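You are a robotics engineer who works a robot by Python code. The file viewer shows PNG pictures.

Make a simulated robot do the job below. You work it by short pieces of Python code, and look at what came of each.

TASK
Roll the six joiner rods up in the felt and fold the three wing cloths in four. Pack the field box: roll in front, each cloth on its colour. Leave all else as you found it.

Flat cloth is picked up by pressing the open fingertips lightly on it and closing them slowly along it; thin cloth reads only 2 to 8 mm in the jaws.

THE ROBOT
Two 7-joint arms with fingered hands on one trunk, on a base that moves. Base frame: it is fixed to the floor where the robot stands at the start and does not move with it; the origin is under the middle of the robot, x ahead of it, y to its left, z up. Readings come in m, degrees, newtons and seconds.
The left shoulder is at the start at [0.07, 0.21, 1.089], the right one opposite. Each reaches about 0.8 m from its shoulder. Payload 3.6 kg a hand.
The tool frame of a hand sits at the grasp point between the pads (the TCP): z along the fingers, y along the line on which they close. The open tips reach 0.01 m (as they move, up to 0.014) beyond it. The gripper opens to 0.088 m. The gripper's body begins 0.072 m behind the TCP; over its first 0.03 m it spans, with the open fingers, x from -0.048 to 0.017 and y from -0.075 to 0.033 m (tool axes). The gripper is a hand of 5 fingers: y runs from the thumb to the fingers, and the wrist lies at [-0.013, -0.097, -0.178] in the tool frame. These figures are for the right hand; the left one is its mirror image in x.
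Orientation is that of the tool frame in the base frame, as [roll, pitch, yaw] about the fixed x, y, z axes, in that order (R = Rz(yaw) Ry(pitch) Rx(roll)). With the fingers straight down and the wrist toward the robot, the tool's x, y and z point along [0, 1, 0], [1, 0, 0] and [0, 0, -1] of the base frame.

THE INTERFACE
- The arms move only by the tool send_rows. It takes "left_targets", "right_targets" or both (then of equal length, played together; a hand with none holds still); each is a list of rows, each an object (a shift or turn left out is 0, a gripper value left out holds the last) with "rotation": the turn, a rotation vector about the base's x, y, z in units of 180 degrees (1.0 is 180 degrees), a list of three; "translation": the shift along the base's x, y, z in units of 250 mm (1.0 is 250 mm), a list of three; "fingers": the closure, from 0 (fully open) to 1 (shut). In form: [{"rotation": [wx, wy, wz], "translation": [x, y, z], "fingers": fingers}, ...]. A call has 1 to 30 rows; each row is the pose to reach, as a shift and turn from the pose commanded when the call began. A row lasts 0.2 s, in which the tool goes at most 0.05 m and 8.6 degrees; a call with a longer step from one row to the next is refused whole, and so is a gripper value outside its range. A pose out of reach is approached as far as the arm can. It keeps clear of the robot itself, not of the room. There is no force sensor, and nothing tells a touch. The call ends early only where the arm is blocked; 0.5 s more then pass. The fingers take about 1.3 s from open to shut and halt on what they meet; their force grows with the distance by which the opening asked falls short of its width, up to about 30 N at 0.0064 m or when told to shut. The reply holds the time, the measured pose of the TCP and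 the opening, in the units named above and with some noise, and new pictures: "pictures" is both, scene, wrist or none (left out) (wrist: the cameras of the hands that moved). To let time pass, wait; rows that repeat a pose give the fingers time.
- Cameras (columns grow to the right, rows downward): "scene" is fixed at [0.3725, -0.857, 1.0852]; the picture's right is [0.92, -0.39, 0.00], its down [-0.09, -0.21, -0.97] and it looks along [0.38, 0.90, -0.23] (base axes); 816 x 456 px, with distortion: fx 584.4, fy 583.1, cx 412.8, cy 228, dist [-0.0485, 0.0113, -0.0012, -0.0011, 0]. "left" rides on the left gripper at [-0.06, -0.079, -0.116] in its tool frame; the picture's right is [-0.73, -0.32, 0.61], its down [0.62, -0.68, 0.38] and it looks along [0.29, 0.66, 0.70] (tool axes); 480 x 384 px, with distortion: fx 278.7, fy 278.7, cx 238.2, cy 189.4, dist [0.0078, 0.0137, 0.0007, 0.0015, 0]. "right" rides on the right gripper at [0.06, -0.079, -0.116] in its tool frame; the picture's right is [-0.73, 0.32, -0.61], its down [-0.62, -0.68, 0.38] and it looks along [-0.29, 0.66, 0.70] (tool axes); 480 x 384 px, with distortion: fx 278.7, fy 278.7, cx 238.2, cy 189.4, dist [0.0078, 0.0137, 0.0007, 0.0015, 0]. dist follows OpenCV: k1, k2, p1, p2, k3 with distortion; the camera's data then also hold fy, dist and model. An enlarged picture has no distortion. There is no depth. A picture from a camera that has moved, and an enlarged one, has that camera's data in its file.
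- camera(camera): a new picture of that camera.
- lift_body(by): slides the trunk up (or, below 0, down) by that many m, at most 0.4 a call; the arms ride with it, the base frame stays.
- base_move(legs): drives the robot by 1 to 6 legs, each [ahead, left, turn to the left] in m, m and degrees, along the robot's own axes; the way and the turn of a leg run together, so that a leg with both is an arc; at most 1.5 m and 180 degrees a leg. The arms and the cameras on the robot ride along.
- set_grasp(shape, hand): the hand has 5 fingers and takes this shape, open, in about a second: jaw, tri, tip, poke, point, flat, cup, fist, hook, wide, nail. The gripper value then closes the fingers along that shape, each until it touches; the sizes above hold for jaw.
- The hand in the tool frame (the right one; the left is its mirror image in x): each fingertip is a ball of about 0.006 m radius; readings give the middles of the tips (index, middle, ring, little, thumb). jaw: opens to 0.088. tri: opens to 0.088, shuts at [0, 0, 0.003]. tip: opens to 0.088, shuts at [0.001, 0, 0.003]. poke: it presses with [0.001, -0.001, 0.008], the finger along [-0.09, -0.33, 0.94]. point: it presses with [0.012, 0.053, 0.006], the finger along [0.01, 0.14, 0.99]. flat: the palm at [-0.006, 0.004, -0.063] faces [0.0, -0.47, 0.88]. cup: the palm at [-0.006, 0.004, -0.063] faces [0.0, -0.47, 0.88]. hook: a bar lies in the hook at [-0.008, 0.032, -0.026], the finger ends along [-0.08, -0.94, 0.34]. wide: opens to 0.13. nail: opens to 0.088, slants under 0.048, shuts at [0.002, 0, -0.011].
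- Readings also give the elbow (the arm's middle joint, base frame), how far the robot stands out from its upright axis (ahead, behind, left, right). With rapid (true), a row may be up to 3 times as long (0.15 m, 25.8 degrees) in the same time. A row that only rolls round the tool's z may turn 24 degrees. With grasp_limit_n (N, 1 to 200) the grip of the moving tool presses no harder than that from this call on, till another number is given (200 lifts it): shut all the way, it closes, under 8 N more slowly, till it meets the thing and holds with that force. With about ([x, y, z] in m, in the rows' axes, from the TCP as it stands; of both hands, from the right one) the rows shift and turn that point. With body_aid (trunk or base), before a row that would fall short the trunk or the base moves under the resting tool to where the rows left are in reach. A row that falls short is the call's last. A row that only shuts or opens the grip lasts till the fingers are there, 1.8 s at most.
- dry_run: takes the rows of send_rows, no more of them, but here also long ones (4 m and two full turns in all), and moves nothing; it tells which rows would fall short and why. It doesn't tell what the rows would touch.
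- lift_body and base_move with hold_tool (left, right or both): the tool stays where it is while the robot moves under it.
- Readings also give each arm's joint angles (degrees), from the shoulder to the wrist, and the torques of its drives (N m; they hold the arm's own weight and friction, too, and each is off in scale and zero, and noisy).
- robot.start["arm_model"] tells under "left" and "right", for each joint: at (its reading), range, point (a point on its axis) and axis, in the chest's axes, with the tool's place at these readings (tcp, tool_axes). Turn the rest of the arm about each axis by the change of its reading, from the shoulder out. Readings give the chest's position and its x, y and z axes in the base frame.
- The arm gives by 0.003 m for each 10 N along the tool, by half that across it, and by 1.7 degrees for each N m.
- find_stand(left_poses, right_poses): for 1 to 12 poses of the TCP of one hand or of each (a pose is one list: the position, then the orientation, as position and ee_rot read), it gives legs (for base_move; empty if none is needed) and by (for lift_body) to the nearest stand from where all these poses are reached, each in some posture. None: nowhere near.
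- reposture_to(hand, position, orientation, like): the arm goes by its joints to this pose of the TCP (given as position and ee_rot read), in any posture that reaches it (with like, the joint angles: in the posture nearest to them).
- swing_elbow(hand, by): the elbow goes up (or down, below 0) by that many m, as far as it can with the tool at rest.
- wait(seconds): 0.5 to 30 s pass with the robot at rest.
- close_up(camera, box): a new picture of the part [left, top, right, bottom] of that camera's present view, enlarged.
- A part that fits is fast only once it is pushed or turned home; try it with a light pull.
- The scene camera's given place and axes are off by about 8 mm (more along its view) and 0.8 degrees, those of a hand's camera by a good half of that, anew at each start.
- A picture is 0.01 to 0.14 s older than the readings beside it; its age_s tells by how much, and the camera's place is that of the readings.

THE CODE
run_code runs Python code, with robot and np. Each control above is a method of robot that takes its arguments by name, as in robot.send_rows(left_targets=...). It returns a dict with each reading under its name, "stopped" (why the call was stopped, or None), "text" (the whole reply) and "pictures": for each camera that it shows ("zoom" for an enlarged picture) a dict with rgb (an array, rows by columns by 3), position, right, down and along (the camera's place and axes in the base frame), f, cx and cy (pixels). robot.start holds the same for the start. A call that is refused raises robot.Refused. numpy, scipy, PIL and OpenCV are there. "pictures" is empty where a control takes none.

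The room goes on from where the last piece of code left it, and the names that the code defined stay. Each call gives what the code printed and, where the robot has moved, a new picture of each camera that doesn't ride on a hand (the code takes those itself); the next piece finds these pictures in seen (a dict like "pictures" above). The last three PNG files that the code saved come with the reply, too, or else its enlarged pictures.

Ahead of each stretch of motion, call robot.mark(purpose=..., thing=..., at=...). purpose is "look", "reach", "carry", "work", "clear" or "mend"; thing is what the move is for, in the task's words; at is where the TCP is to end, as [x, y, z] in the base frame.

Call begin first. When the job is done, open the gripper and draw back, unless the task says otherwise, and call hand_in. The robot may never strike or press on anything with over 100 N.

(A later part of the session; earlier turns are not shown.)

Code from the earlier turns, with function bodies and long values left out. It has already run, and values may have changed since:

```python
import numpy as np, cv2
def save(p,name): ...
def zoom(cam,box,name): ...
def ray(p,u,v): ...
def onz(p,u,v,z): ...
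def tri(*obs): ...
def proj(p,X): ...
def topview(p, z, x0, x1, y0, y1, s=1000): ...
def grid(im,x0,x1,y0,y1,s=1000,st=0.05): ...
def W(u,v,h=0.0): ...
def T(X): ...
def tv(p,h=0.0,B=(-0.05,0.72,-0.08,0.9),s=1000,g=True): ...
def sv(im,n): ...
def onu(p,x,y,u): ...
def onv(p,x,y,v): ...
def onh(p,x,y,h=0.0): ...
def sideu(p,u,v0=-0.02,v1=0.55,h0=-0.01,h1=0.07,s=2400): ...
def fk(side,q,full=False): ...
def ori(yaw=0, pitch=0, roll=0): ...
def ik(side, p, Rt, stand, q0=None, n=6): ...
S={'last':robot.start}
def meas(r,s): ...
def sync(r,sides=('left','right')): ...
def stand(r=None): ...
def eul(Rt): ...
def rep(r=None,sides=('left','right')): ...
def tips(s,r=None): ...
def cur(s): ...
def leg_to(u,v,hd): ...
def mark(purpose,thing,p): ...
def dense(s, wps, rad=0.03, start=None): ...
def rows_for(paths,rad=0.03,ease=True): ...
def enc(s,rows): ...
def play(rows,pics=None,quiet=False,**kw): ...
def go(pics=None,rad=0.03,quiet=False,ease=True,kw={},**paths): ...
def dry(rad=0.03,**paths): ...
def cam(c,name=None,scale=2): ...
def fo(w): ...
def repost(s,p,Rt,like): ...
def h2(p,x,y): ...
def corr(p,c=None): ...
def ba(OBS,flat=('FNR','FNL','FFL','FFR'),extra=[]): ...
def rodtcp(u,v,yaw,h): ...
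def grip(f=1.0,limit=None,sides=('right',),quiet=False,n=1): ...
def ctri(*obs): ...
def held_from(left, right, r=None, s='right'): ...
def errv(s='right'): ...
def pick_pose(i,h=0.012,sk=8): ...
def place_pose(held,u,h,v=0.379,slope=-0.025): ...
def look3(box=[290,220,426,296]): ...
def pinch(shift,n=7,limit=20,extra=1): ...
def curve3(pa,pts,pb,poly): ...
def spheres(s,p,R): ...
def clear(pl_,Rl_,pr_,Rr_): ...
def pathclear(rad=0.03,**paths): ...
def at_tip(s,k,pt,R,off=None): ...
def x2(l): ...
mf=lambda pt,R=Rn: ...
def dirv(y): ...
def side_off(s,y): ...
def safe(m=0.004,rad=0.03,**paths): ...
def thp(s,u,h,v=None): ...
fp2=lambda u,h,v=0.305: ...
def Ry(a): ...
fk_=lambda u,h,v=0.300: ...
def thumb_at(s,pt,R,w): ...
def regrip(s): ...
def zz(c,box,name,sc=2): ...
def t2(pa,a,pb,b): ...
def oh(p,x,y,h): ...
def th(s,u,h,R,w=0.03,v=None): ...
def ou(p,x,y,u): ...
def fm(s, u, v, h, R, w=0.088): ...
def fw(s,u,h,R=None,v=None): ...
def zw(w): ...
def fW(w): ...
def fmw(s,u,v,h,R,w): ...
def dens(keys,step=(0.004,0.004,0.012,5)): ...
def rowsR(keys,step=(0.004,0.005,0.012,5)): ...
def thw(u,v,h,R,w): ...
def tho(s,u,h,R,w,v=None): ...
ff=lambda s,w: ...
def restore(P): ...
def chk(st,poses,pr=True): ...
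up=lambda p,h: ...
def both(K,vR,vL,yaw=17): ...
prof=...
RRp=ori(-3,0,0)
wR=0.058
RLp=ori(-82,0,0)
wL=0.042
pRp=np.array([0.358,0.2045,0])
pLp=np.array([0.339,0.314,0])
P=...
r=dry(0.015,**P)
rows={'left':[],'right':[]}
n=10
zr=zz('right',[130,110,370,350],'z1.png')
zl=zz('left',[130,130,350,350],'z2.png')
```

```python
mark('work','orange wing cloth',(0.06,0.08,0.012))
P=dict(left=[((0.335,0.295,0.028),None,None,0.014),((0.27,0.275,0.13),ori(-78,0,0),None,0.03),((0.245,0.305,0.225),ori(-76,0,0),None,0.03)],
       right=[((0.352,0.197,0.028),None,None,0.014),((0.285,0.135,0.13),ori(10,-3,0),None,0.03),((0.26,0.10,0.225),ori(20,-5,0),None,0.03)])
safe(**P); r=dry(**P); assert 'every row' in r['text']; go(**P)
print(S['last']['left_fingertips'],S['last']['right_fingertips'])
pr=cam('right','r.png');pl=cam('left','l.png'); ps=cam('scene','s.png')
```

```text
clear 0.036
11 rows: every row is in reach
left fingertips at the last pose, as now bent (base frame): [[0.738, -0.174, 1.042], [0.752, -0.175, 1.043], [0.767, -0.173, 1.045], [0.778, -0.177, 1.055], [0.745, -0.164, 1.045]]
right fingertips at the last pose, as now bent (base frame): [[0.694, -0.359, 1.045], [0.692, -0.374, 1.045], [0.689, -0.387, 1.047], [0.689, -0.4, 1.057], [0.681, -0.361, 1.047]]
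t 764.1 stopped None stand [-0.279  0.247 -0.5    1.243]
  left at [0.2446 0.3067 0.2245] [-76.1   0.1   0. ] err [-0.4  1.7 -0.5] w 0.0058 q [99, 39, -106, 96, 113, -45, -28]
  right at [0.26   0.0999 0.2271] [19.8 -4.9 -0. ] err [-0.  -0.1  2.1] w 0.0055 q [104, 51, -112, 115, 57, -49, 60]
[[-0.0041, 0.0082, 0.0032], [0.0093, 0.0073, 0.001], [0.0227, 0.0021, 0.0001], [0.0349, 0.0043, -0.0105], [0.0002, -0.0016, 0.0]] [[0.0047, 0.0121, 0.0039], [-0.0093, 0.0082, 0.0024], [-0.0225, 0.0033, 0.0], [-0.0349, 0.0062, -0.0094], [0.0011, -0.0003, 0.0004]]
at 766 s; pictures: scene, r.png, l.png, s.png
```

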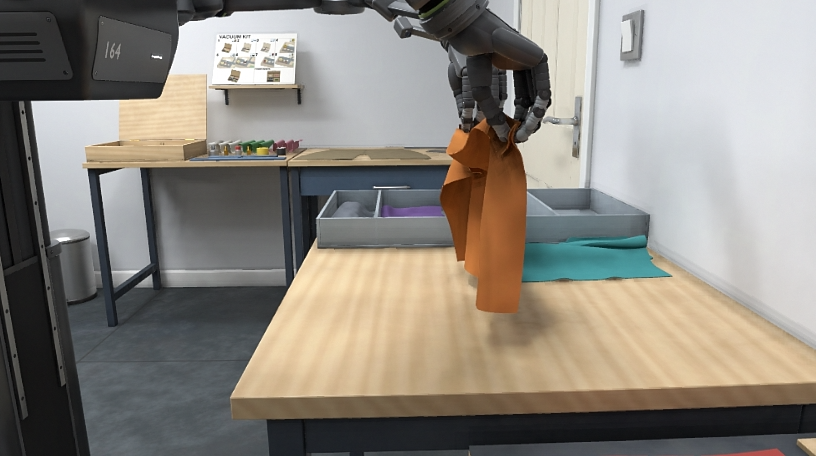

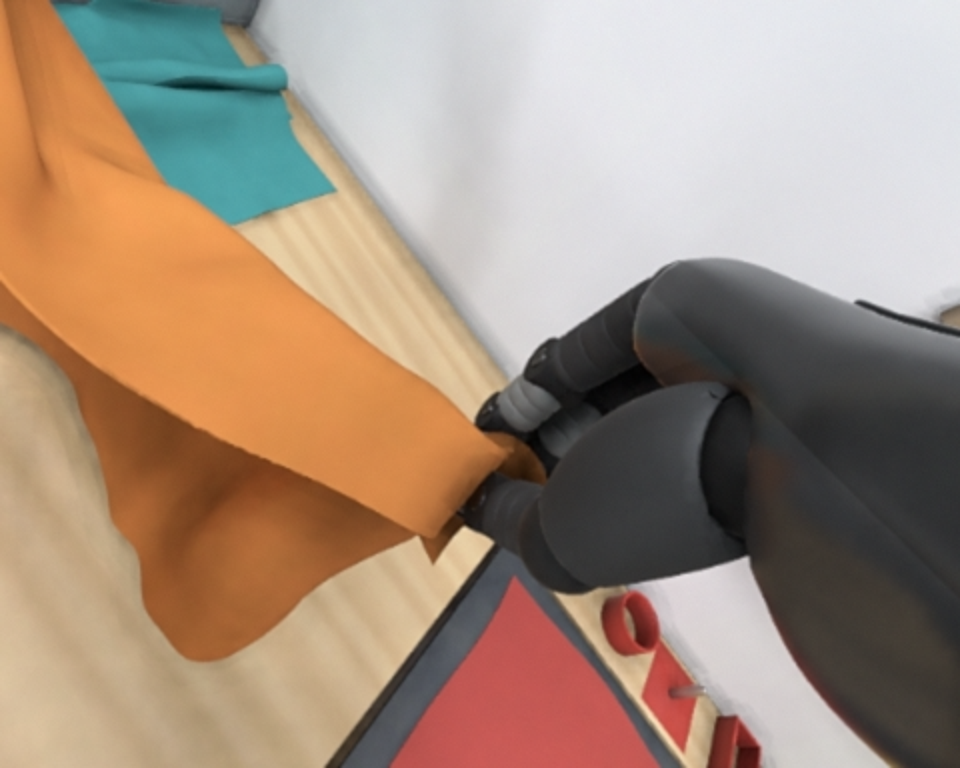

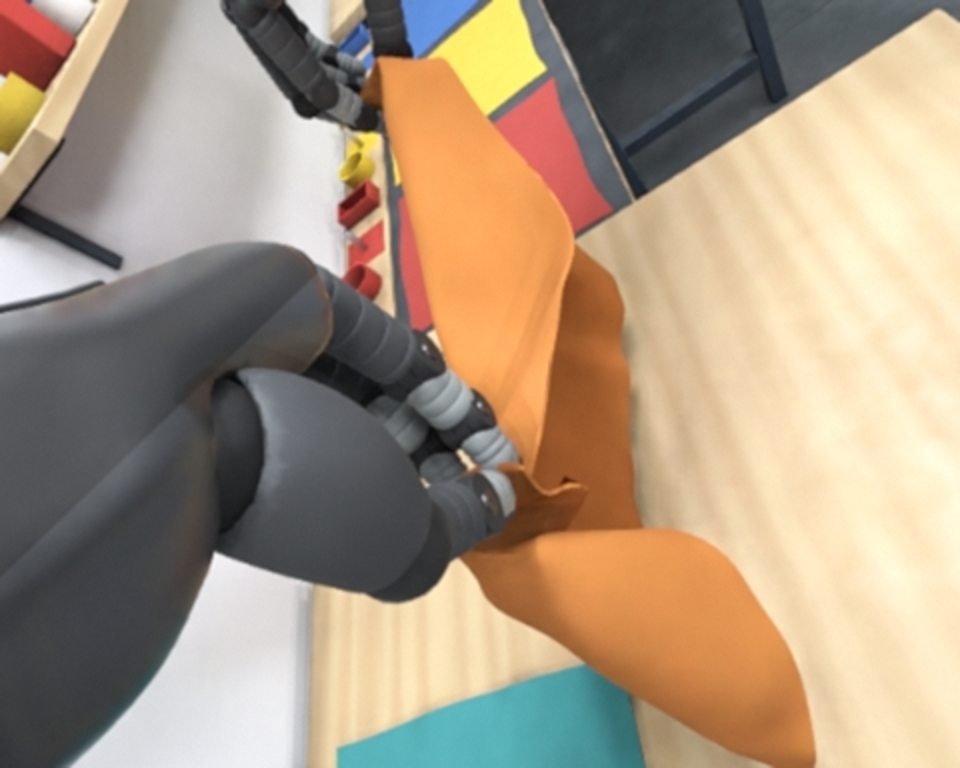

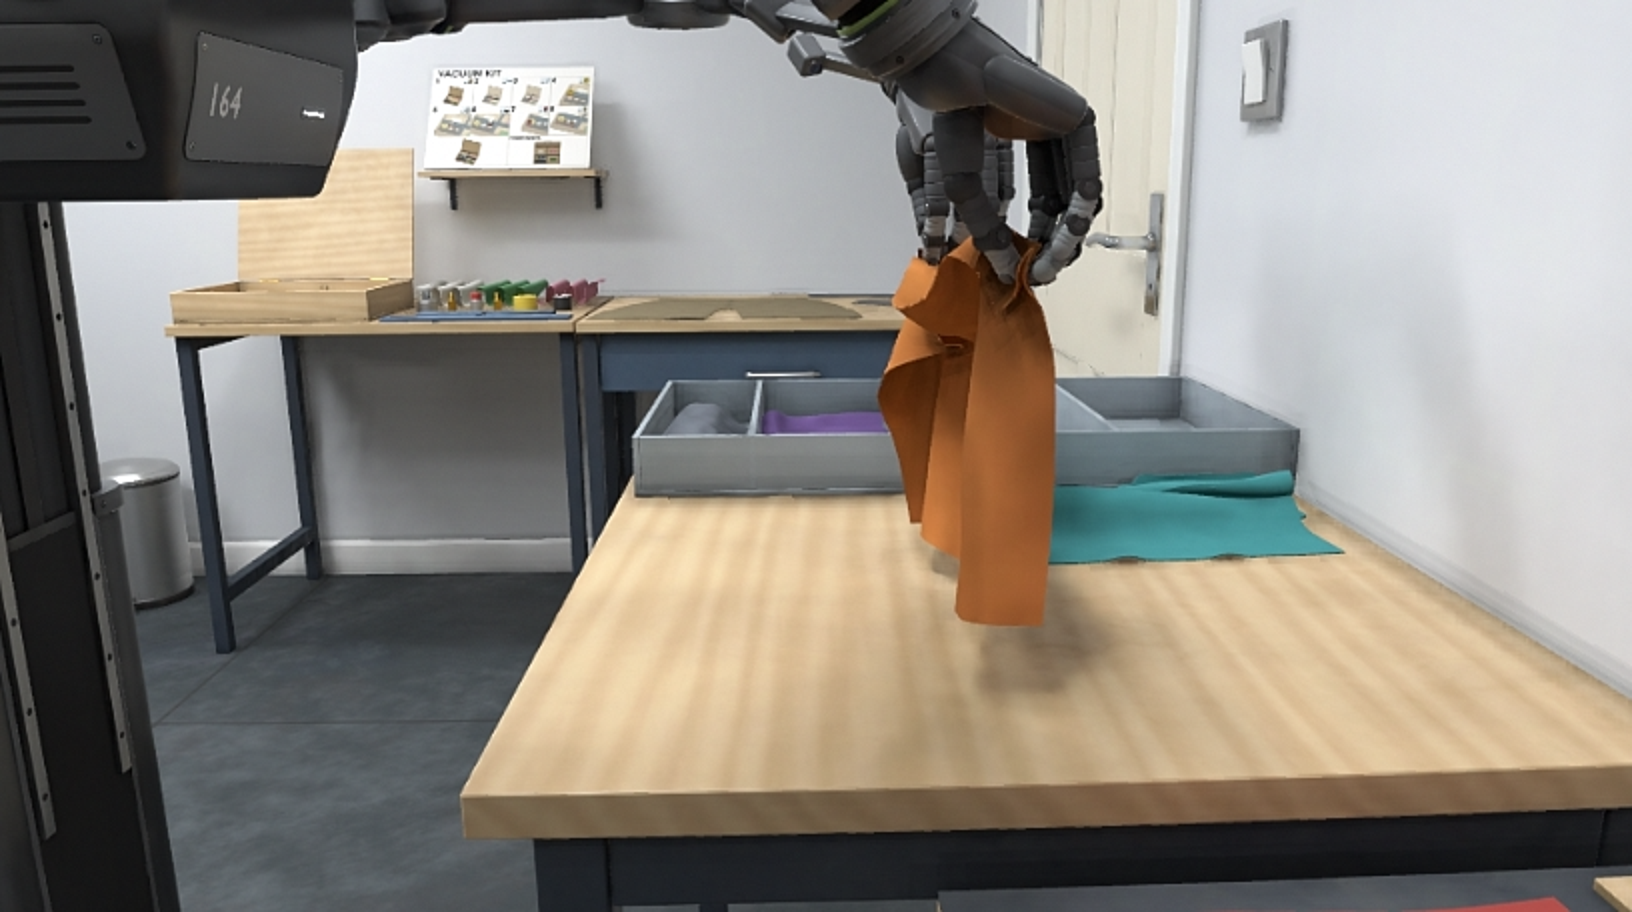

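```python
zs=zz('scene',[420,100,570,200],'z1.png'); zl=zz('left',[150,0,330,150],'z2.png'); zr=zz('right',[150,170,300,300],'z3.png')
```

```text
at 767 s; pictures: z1.png, z2.png, z3.png
```

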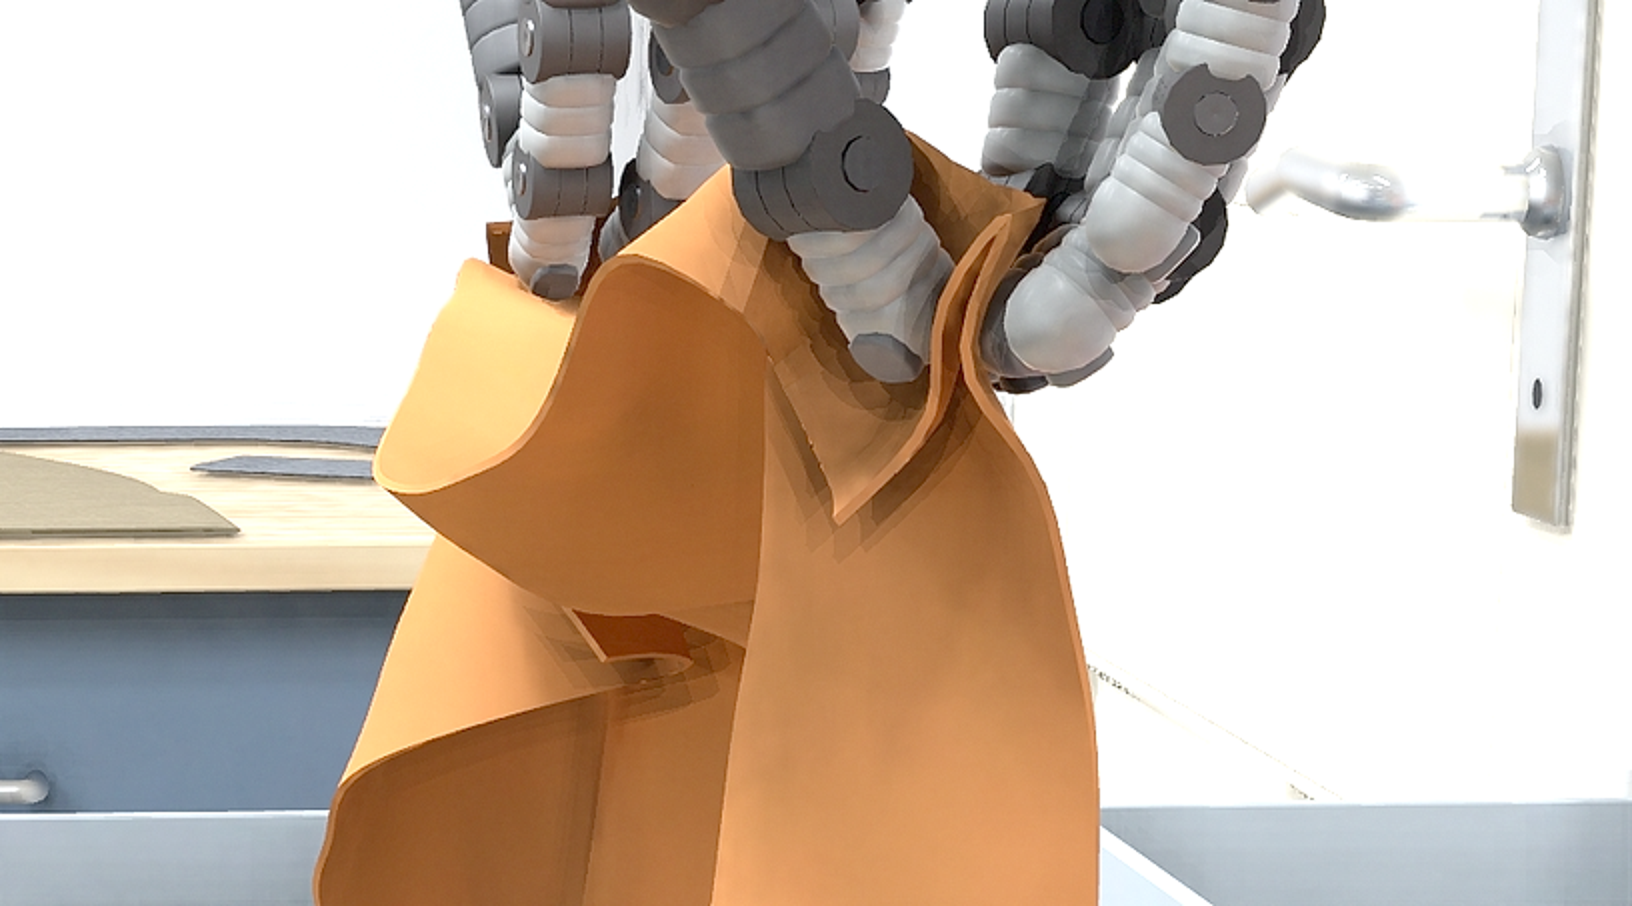

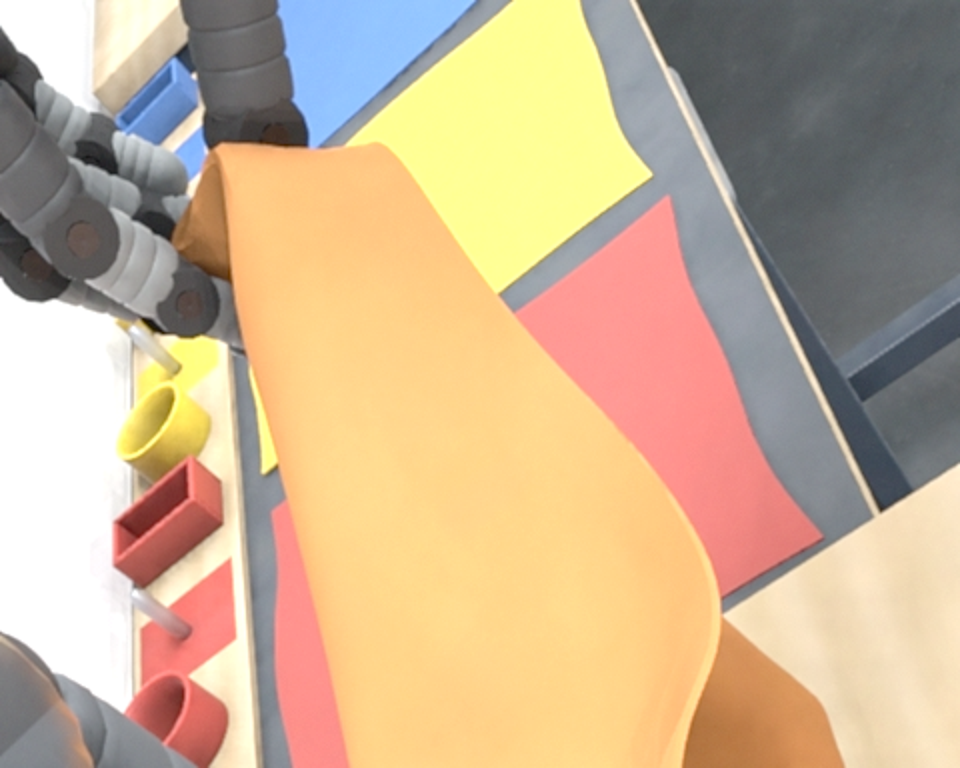

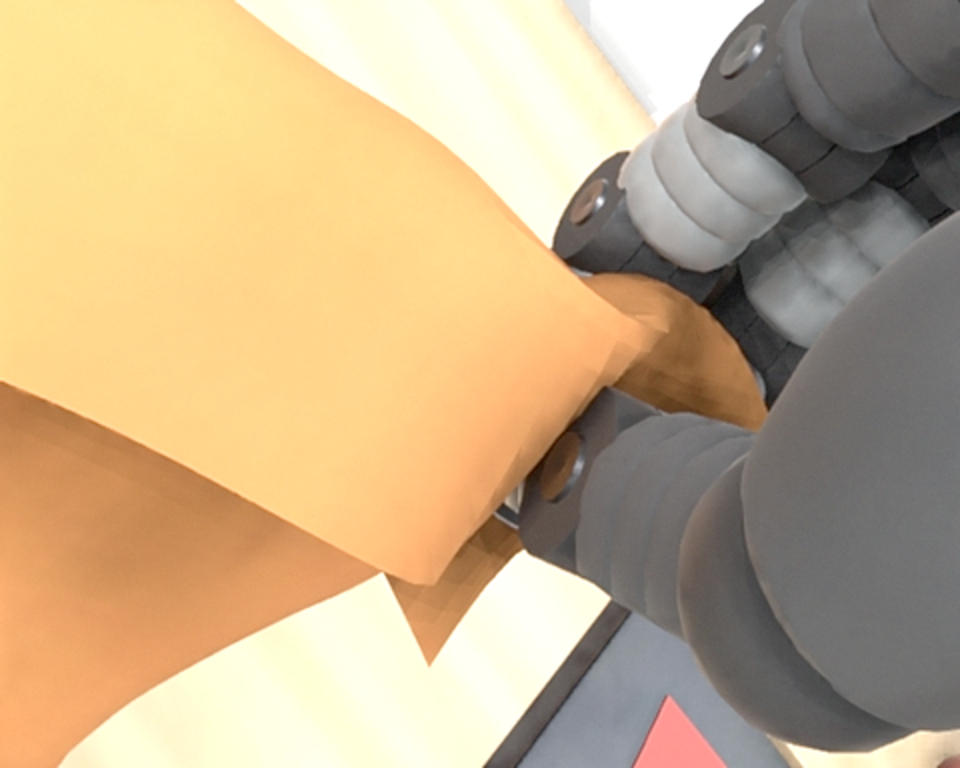

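```python
P=dict(left=[((0.262,0.378,0.23),ori(-80,0,0),None,0.02)],right=[((0.278,0.128,0.23),ori(12,-5,0),None,0.02)])
go(**P)
print(S['last']['left_fingertips'],S['last']['right_fingertips'])
pr=cam('right','r.png');pl=cam('left','l.png'); zs=zz('scene',[380,100,620,330],'z1.png')
```

```text
t 768.8 stopped None stand [-0.279  0.247 -0.5    1.243]
  left at [0.2616 0.3801 0.2273] [-79.9  -0.2  -0.1] err [-0.4  2.1 -2.7] w 0.0058 q [95, 46, -100, 90, 119, -55, -46]
  right at [0.2786 0.1292 0.2307] [12.  -5.1  0.1] err [0.6 1.2 0.7] w 0.0055 q [104, 43, -111, 112, 54, -56, 72]
[[-0.0041, 0.0082, 0.0032], [0.0093, 0.0073, 0.001], [0.0227, 0.0021, 0.0001], [0.0349, 0.0043, -0.0105], [0.0002, -0.0016, 0.0]] [[0.0047, 0.0121, 0.0039], [-0.0093, 0.0082, 0.0024], [-0.0225, 0.0033, 0.0], [-0.0349, 0.0062, -0.0094], [0.0011, -0.0003, 0.0004]]
at 770 s; pictures: scene, r.png, l.png, z1.png
```

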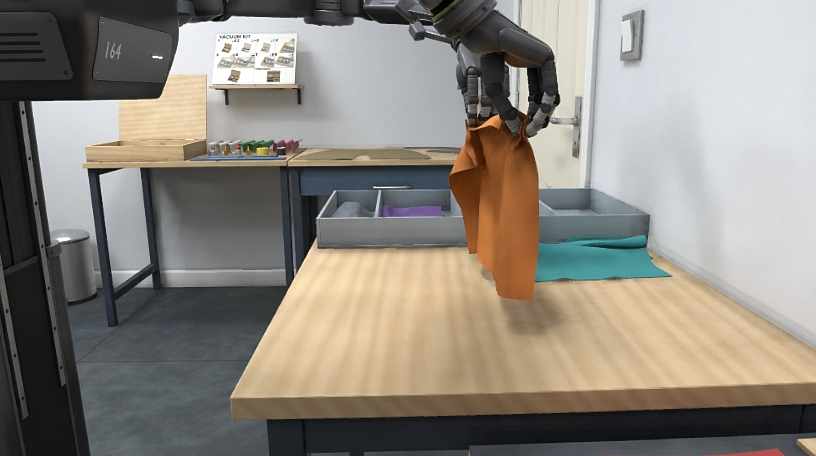

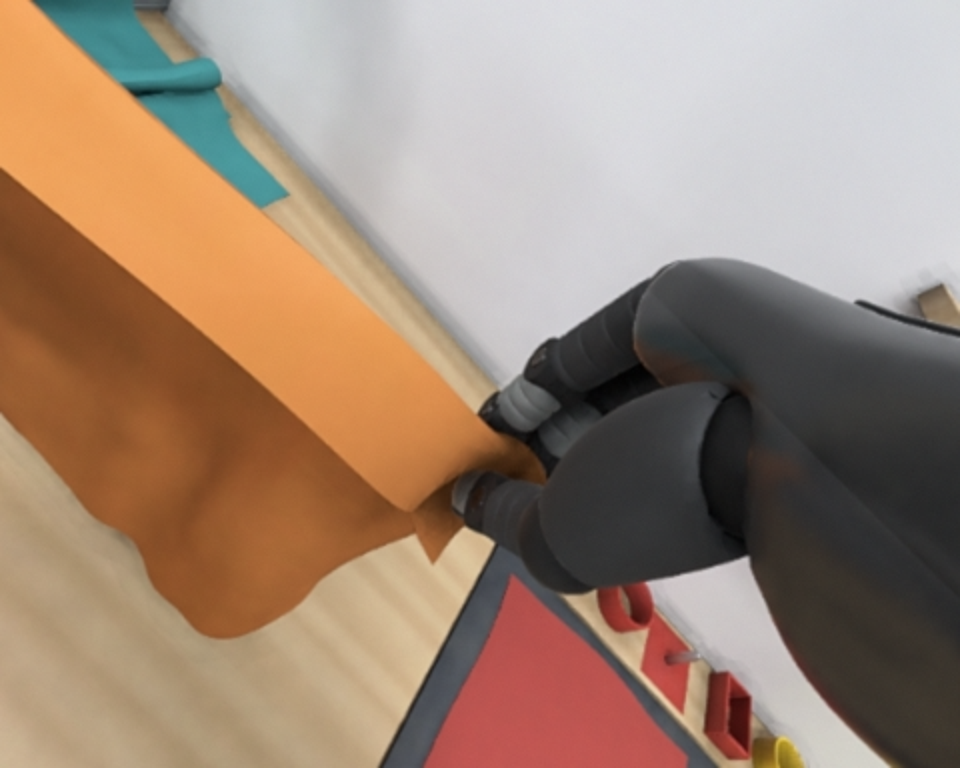

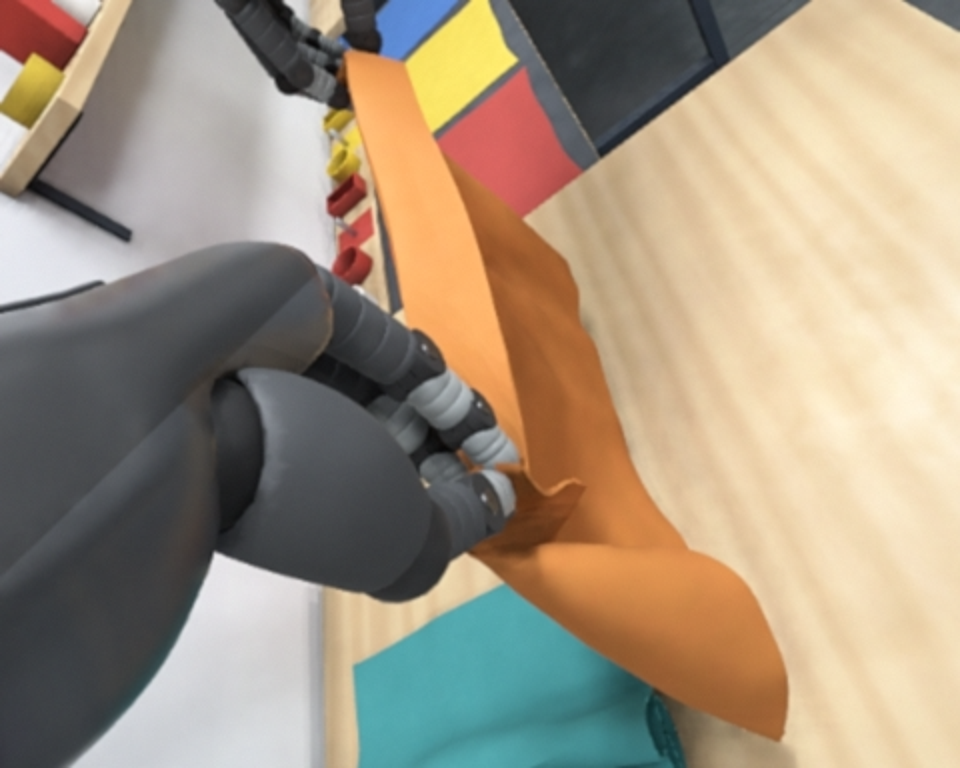

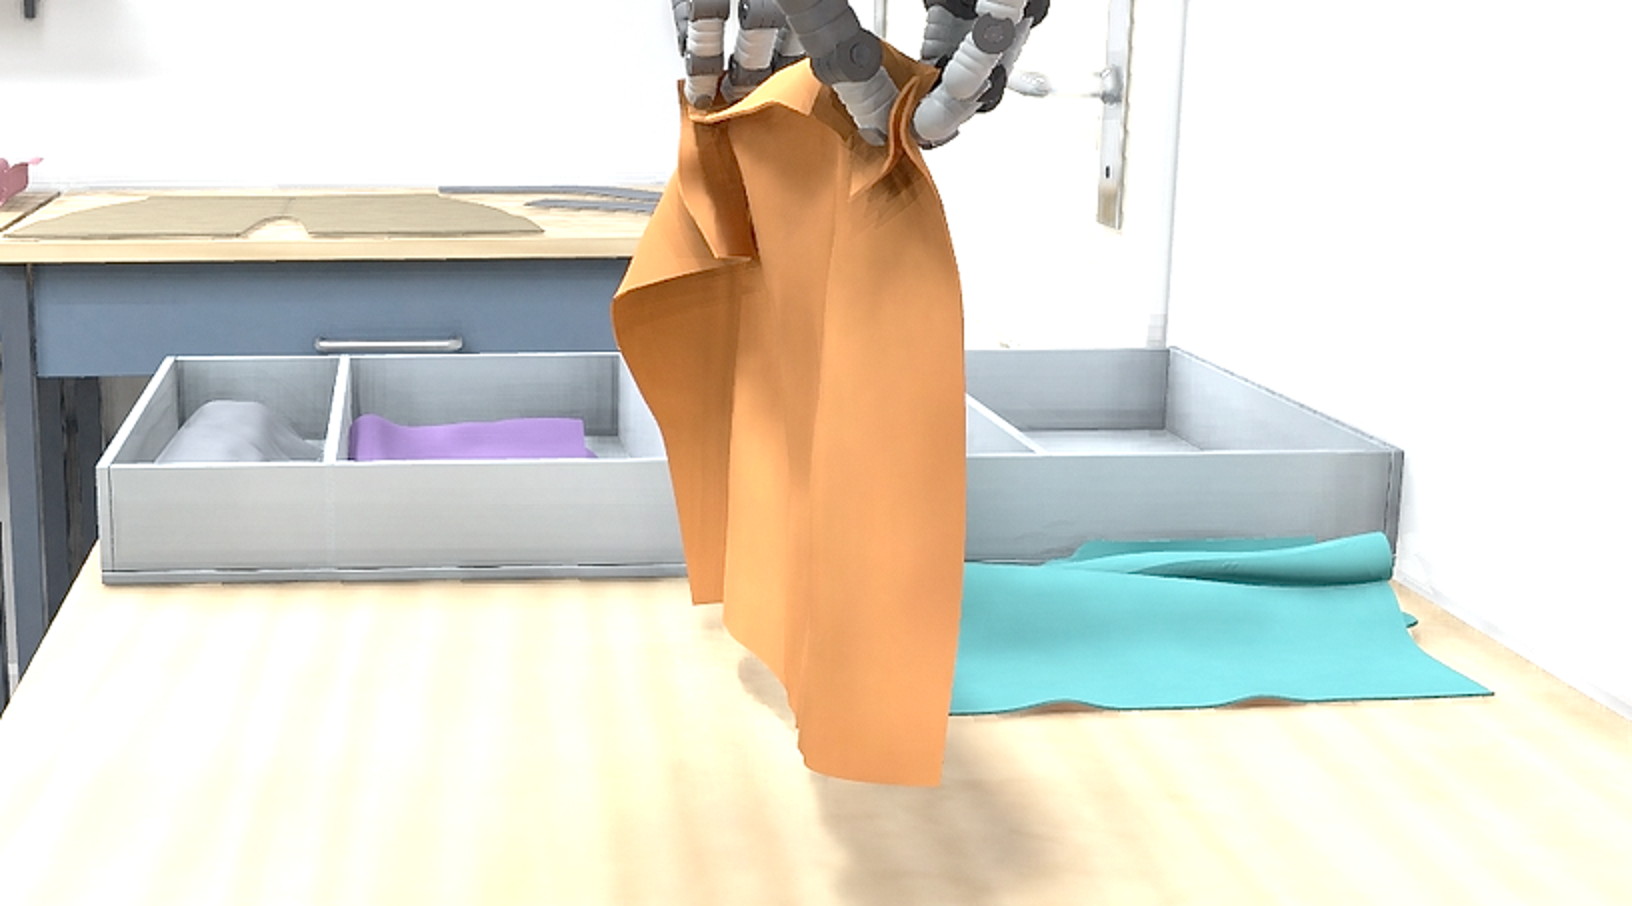

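```python
KR=[(0.28,0.083,0.20),(0.262,0.090,0.165),(0.195,0.10,0.115),(0.125,0.10,0.058),(0.094,0.10,0.024),(0.094,0.10,0.0115)]
KL=[(0.264,0.339,0.222),(0.248,0.346,0.19),(0.178,0.356,0.135),(0.10,0.356,0.068),(0.062,0.356,0.026),(0.062,0.356,0.0105)]
sp=[0.028,0.022,0.026,0.028,0.02,0.01]
P=dict(right=[(k,ori(y,a,0),None,s) for k,y,a,s in zip(KR,[8,6,6,6,6,6],[-5,-5,-5,-4,-2,0],sp)],left=[(k,ori(-84,0,0),None,s) for k,s in zip(KL,sp)])
r=dry(0.015,**P); assert 'every row' in r['text']
go(rad=0.015,**P)
pr=cam('right','r.png');pl=cam('left','l.png'); zs=zz('scene',[260,210,560,400],'z2.png')
```

```text
17 rows: every row is in reach
left fingertips at the last pose, as now bent (base frame): [[0.586, -0.057, 0.827], [0.6, -0.06, 0.828], [0.615, -0.06, 0.83], [0.626, -0.065, 0.84], [0.594, -0.049, 0.83]]
right fingertips at the last pose, as now bent (base frame): [[0.541, -0.3, 0.829], [0.533, -0.313, 0.831], [0.526, -0.325, 0.833], [0.524, -0.337, 0.843], [0.528, -0.301, 0.833]]
t 774.2 stopped None stand [-0.279  0.247 -0.5    1.244]
  right at [0.0934 0.0997 0.013 ] [ 6.  -0.3  0.1] err [-0.6 -0.3  1.5] w 0.0055 q [71, 48, -123, 128, 6, -68, 104]
  left at [0.0613 0.3572 0.0117] [-83.7  -0.3   0.2] err [-0.7  1.2  1.2] w 0.0058 q [74, 53, -120, 118, 67, -23, -14]
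at 774 s; pictures: scene, r.png, l.png, z2.png
```

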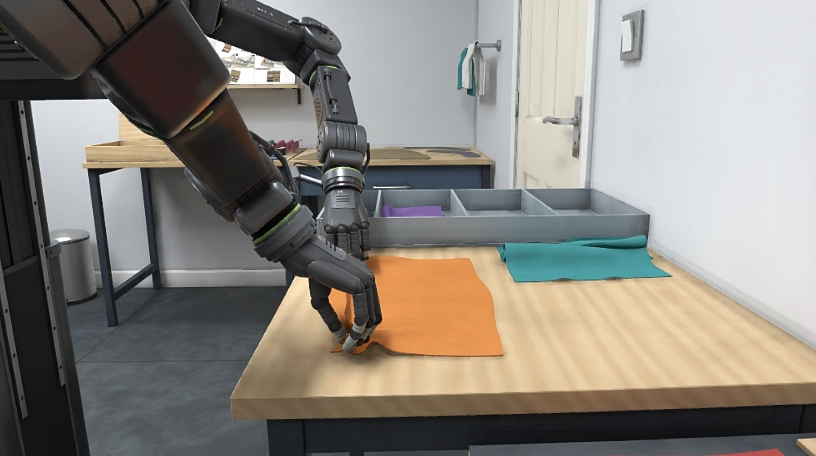

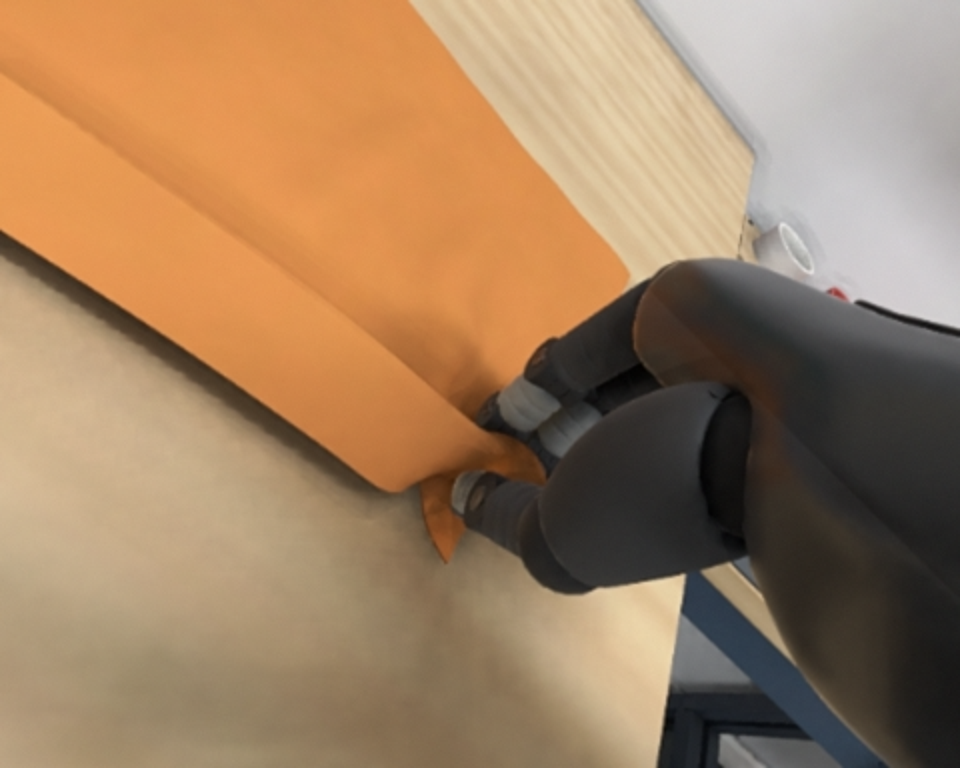

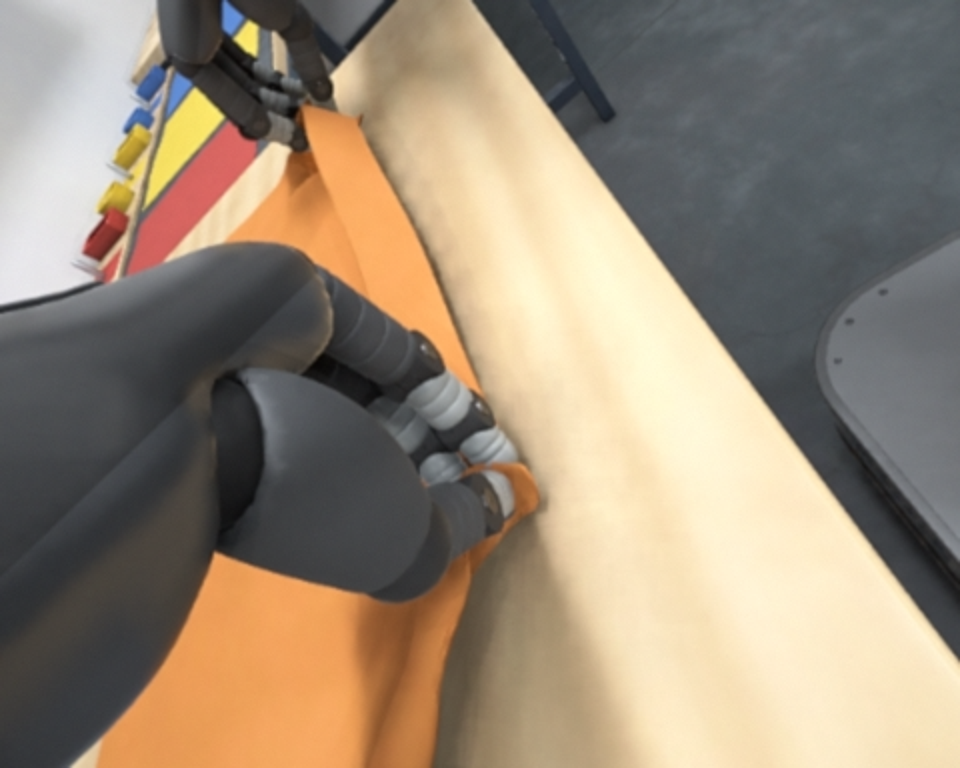

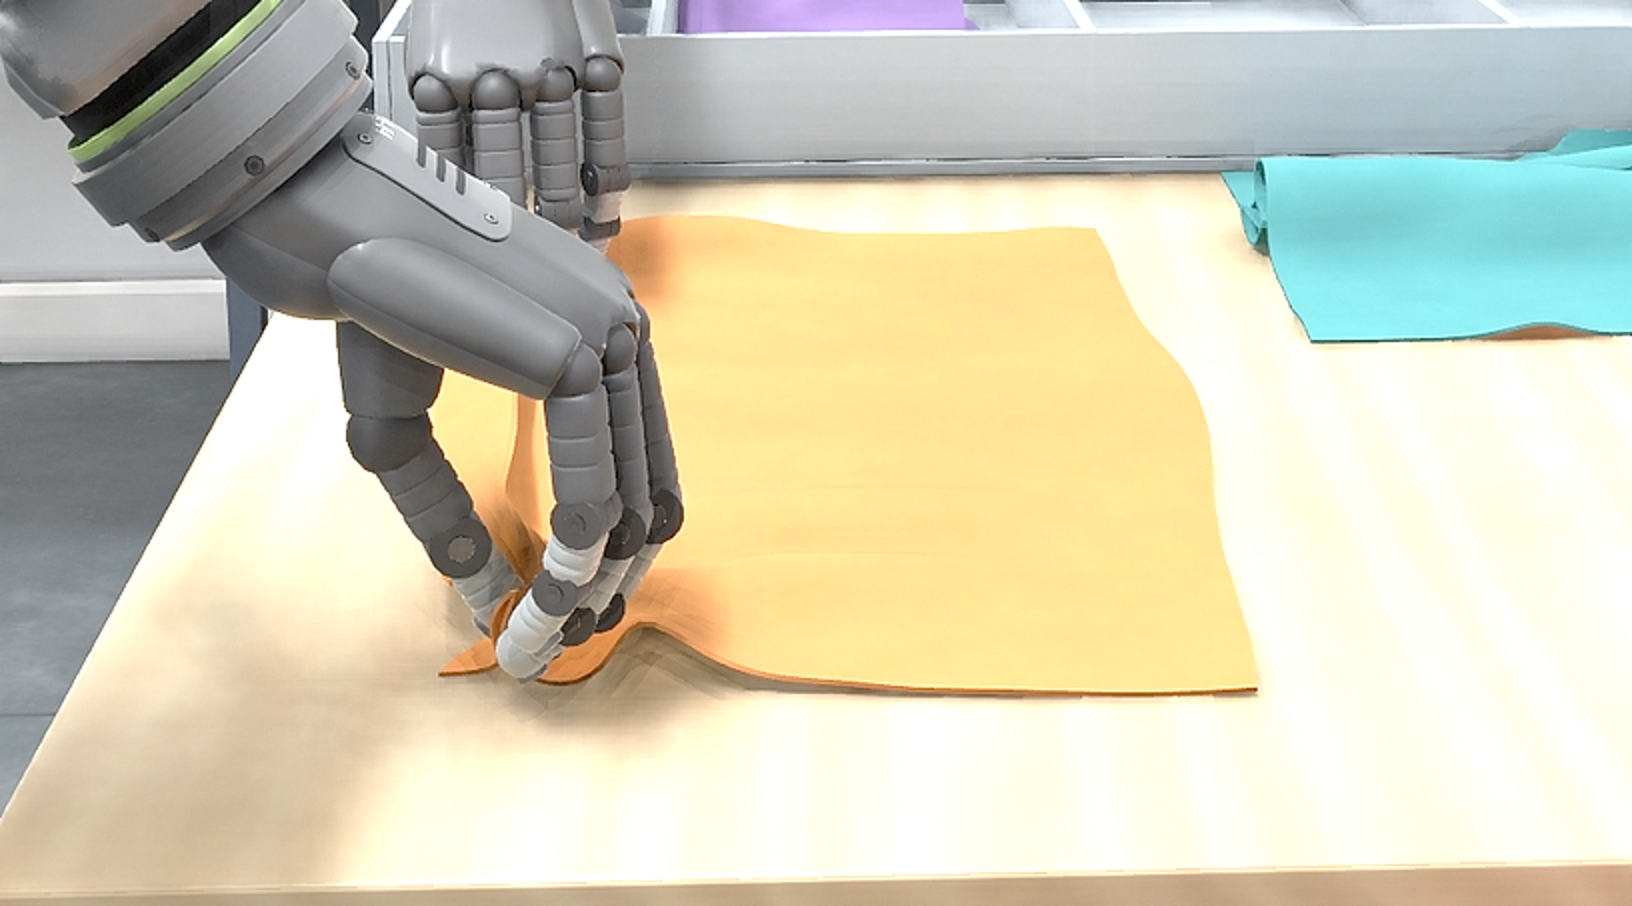

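```python
mark('clear','orange wing cloth',(0.06,0.14,0.07))
pL,RL=cur('left'); pR,RR=cur('right')
dL=-dirv(-84)*0.018; dR=-dirv(6)*0.030+np.array([0,-0.004,0])
rows={'left':[],'right':[]}; n=7
for i in range(n+1):
    t=i/n
    rows['left'].append((up(pL+dL*t,0.0088),RL,1+(fo(0.036)-1)*t))
    rows['right'].append((up(pR+dR*t,0.0092),RR,1+(fo(0.05)-1)*t))
for s in rows: rows[s].append(rows[s][-1])
for hh,yy in ((0.02,6),(0.04,12),(0.06,19)):
    rows['left'].append((up(pL+dL,hh),RL,fo(0.036))); rows['right'].append((up(pR+dR,hh),ori(yy,0,0),fo(0.05)))
r=robot.dry_run(**{s+'_targets':enc(s,rw) for s,rw in rows.items()}); print(r['text'][:100]); assert 'every row' in r['text']
play(rows)
pr=cam('right','r.png');pl=cam('left'); zs=zz('scene',[260,210,560,400],'z2.png')
B_=(-0.02,0.34,0.0,0.50)
a=tv(corr(pr),0.002,B_,1500); b=tv(corr(pl),0.002,B_,1500); c=tv(corr(zs),0.002,B_,1500)
sv(np.vstack([np.hstack([b,a]),np.hstack([c,c*0])]),'tv.png')
```

```text
every row is in reach
left fingertips at the last pose, as now bent (base frame): [[0.591, -0.04, 0.
t 777.9 stopped None stand [-0.279  0.247 -0.5    1.243]
  left at [0.0594 0.3761 0.0595] [-83.7  -0.2   0.1] err [-0.8  2.2 -0.5] w 0.0357 q [84, 59, -123, 125, 76, -26, -19]
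  right at [0.0623 0.0925 0.061 ] [19.   0.   0.1] err [-1.8 -0.4  1. ] w 0.0493 q [76, 59, -124, 140, 8, -62, 89]
at 778 s; pictures: scene, r.png, z2.png, tv.png
```

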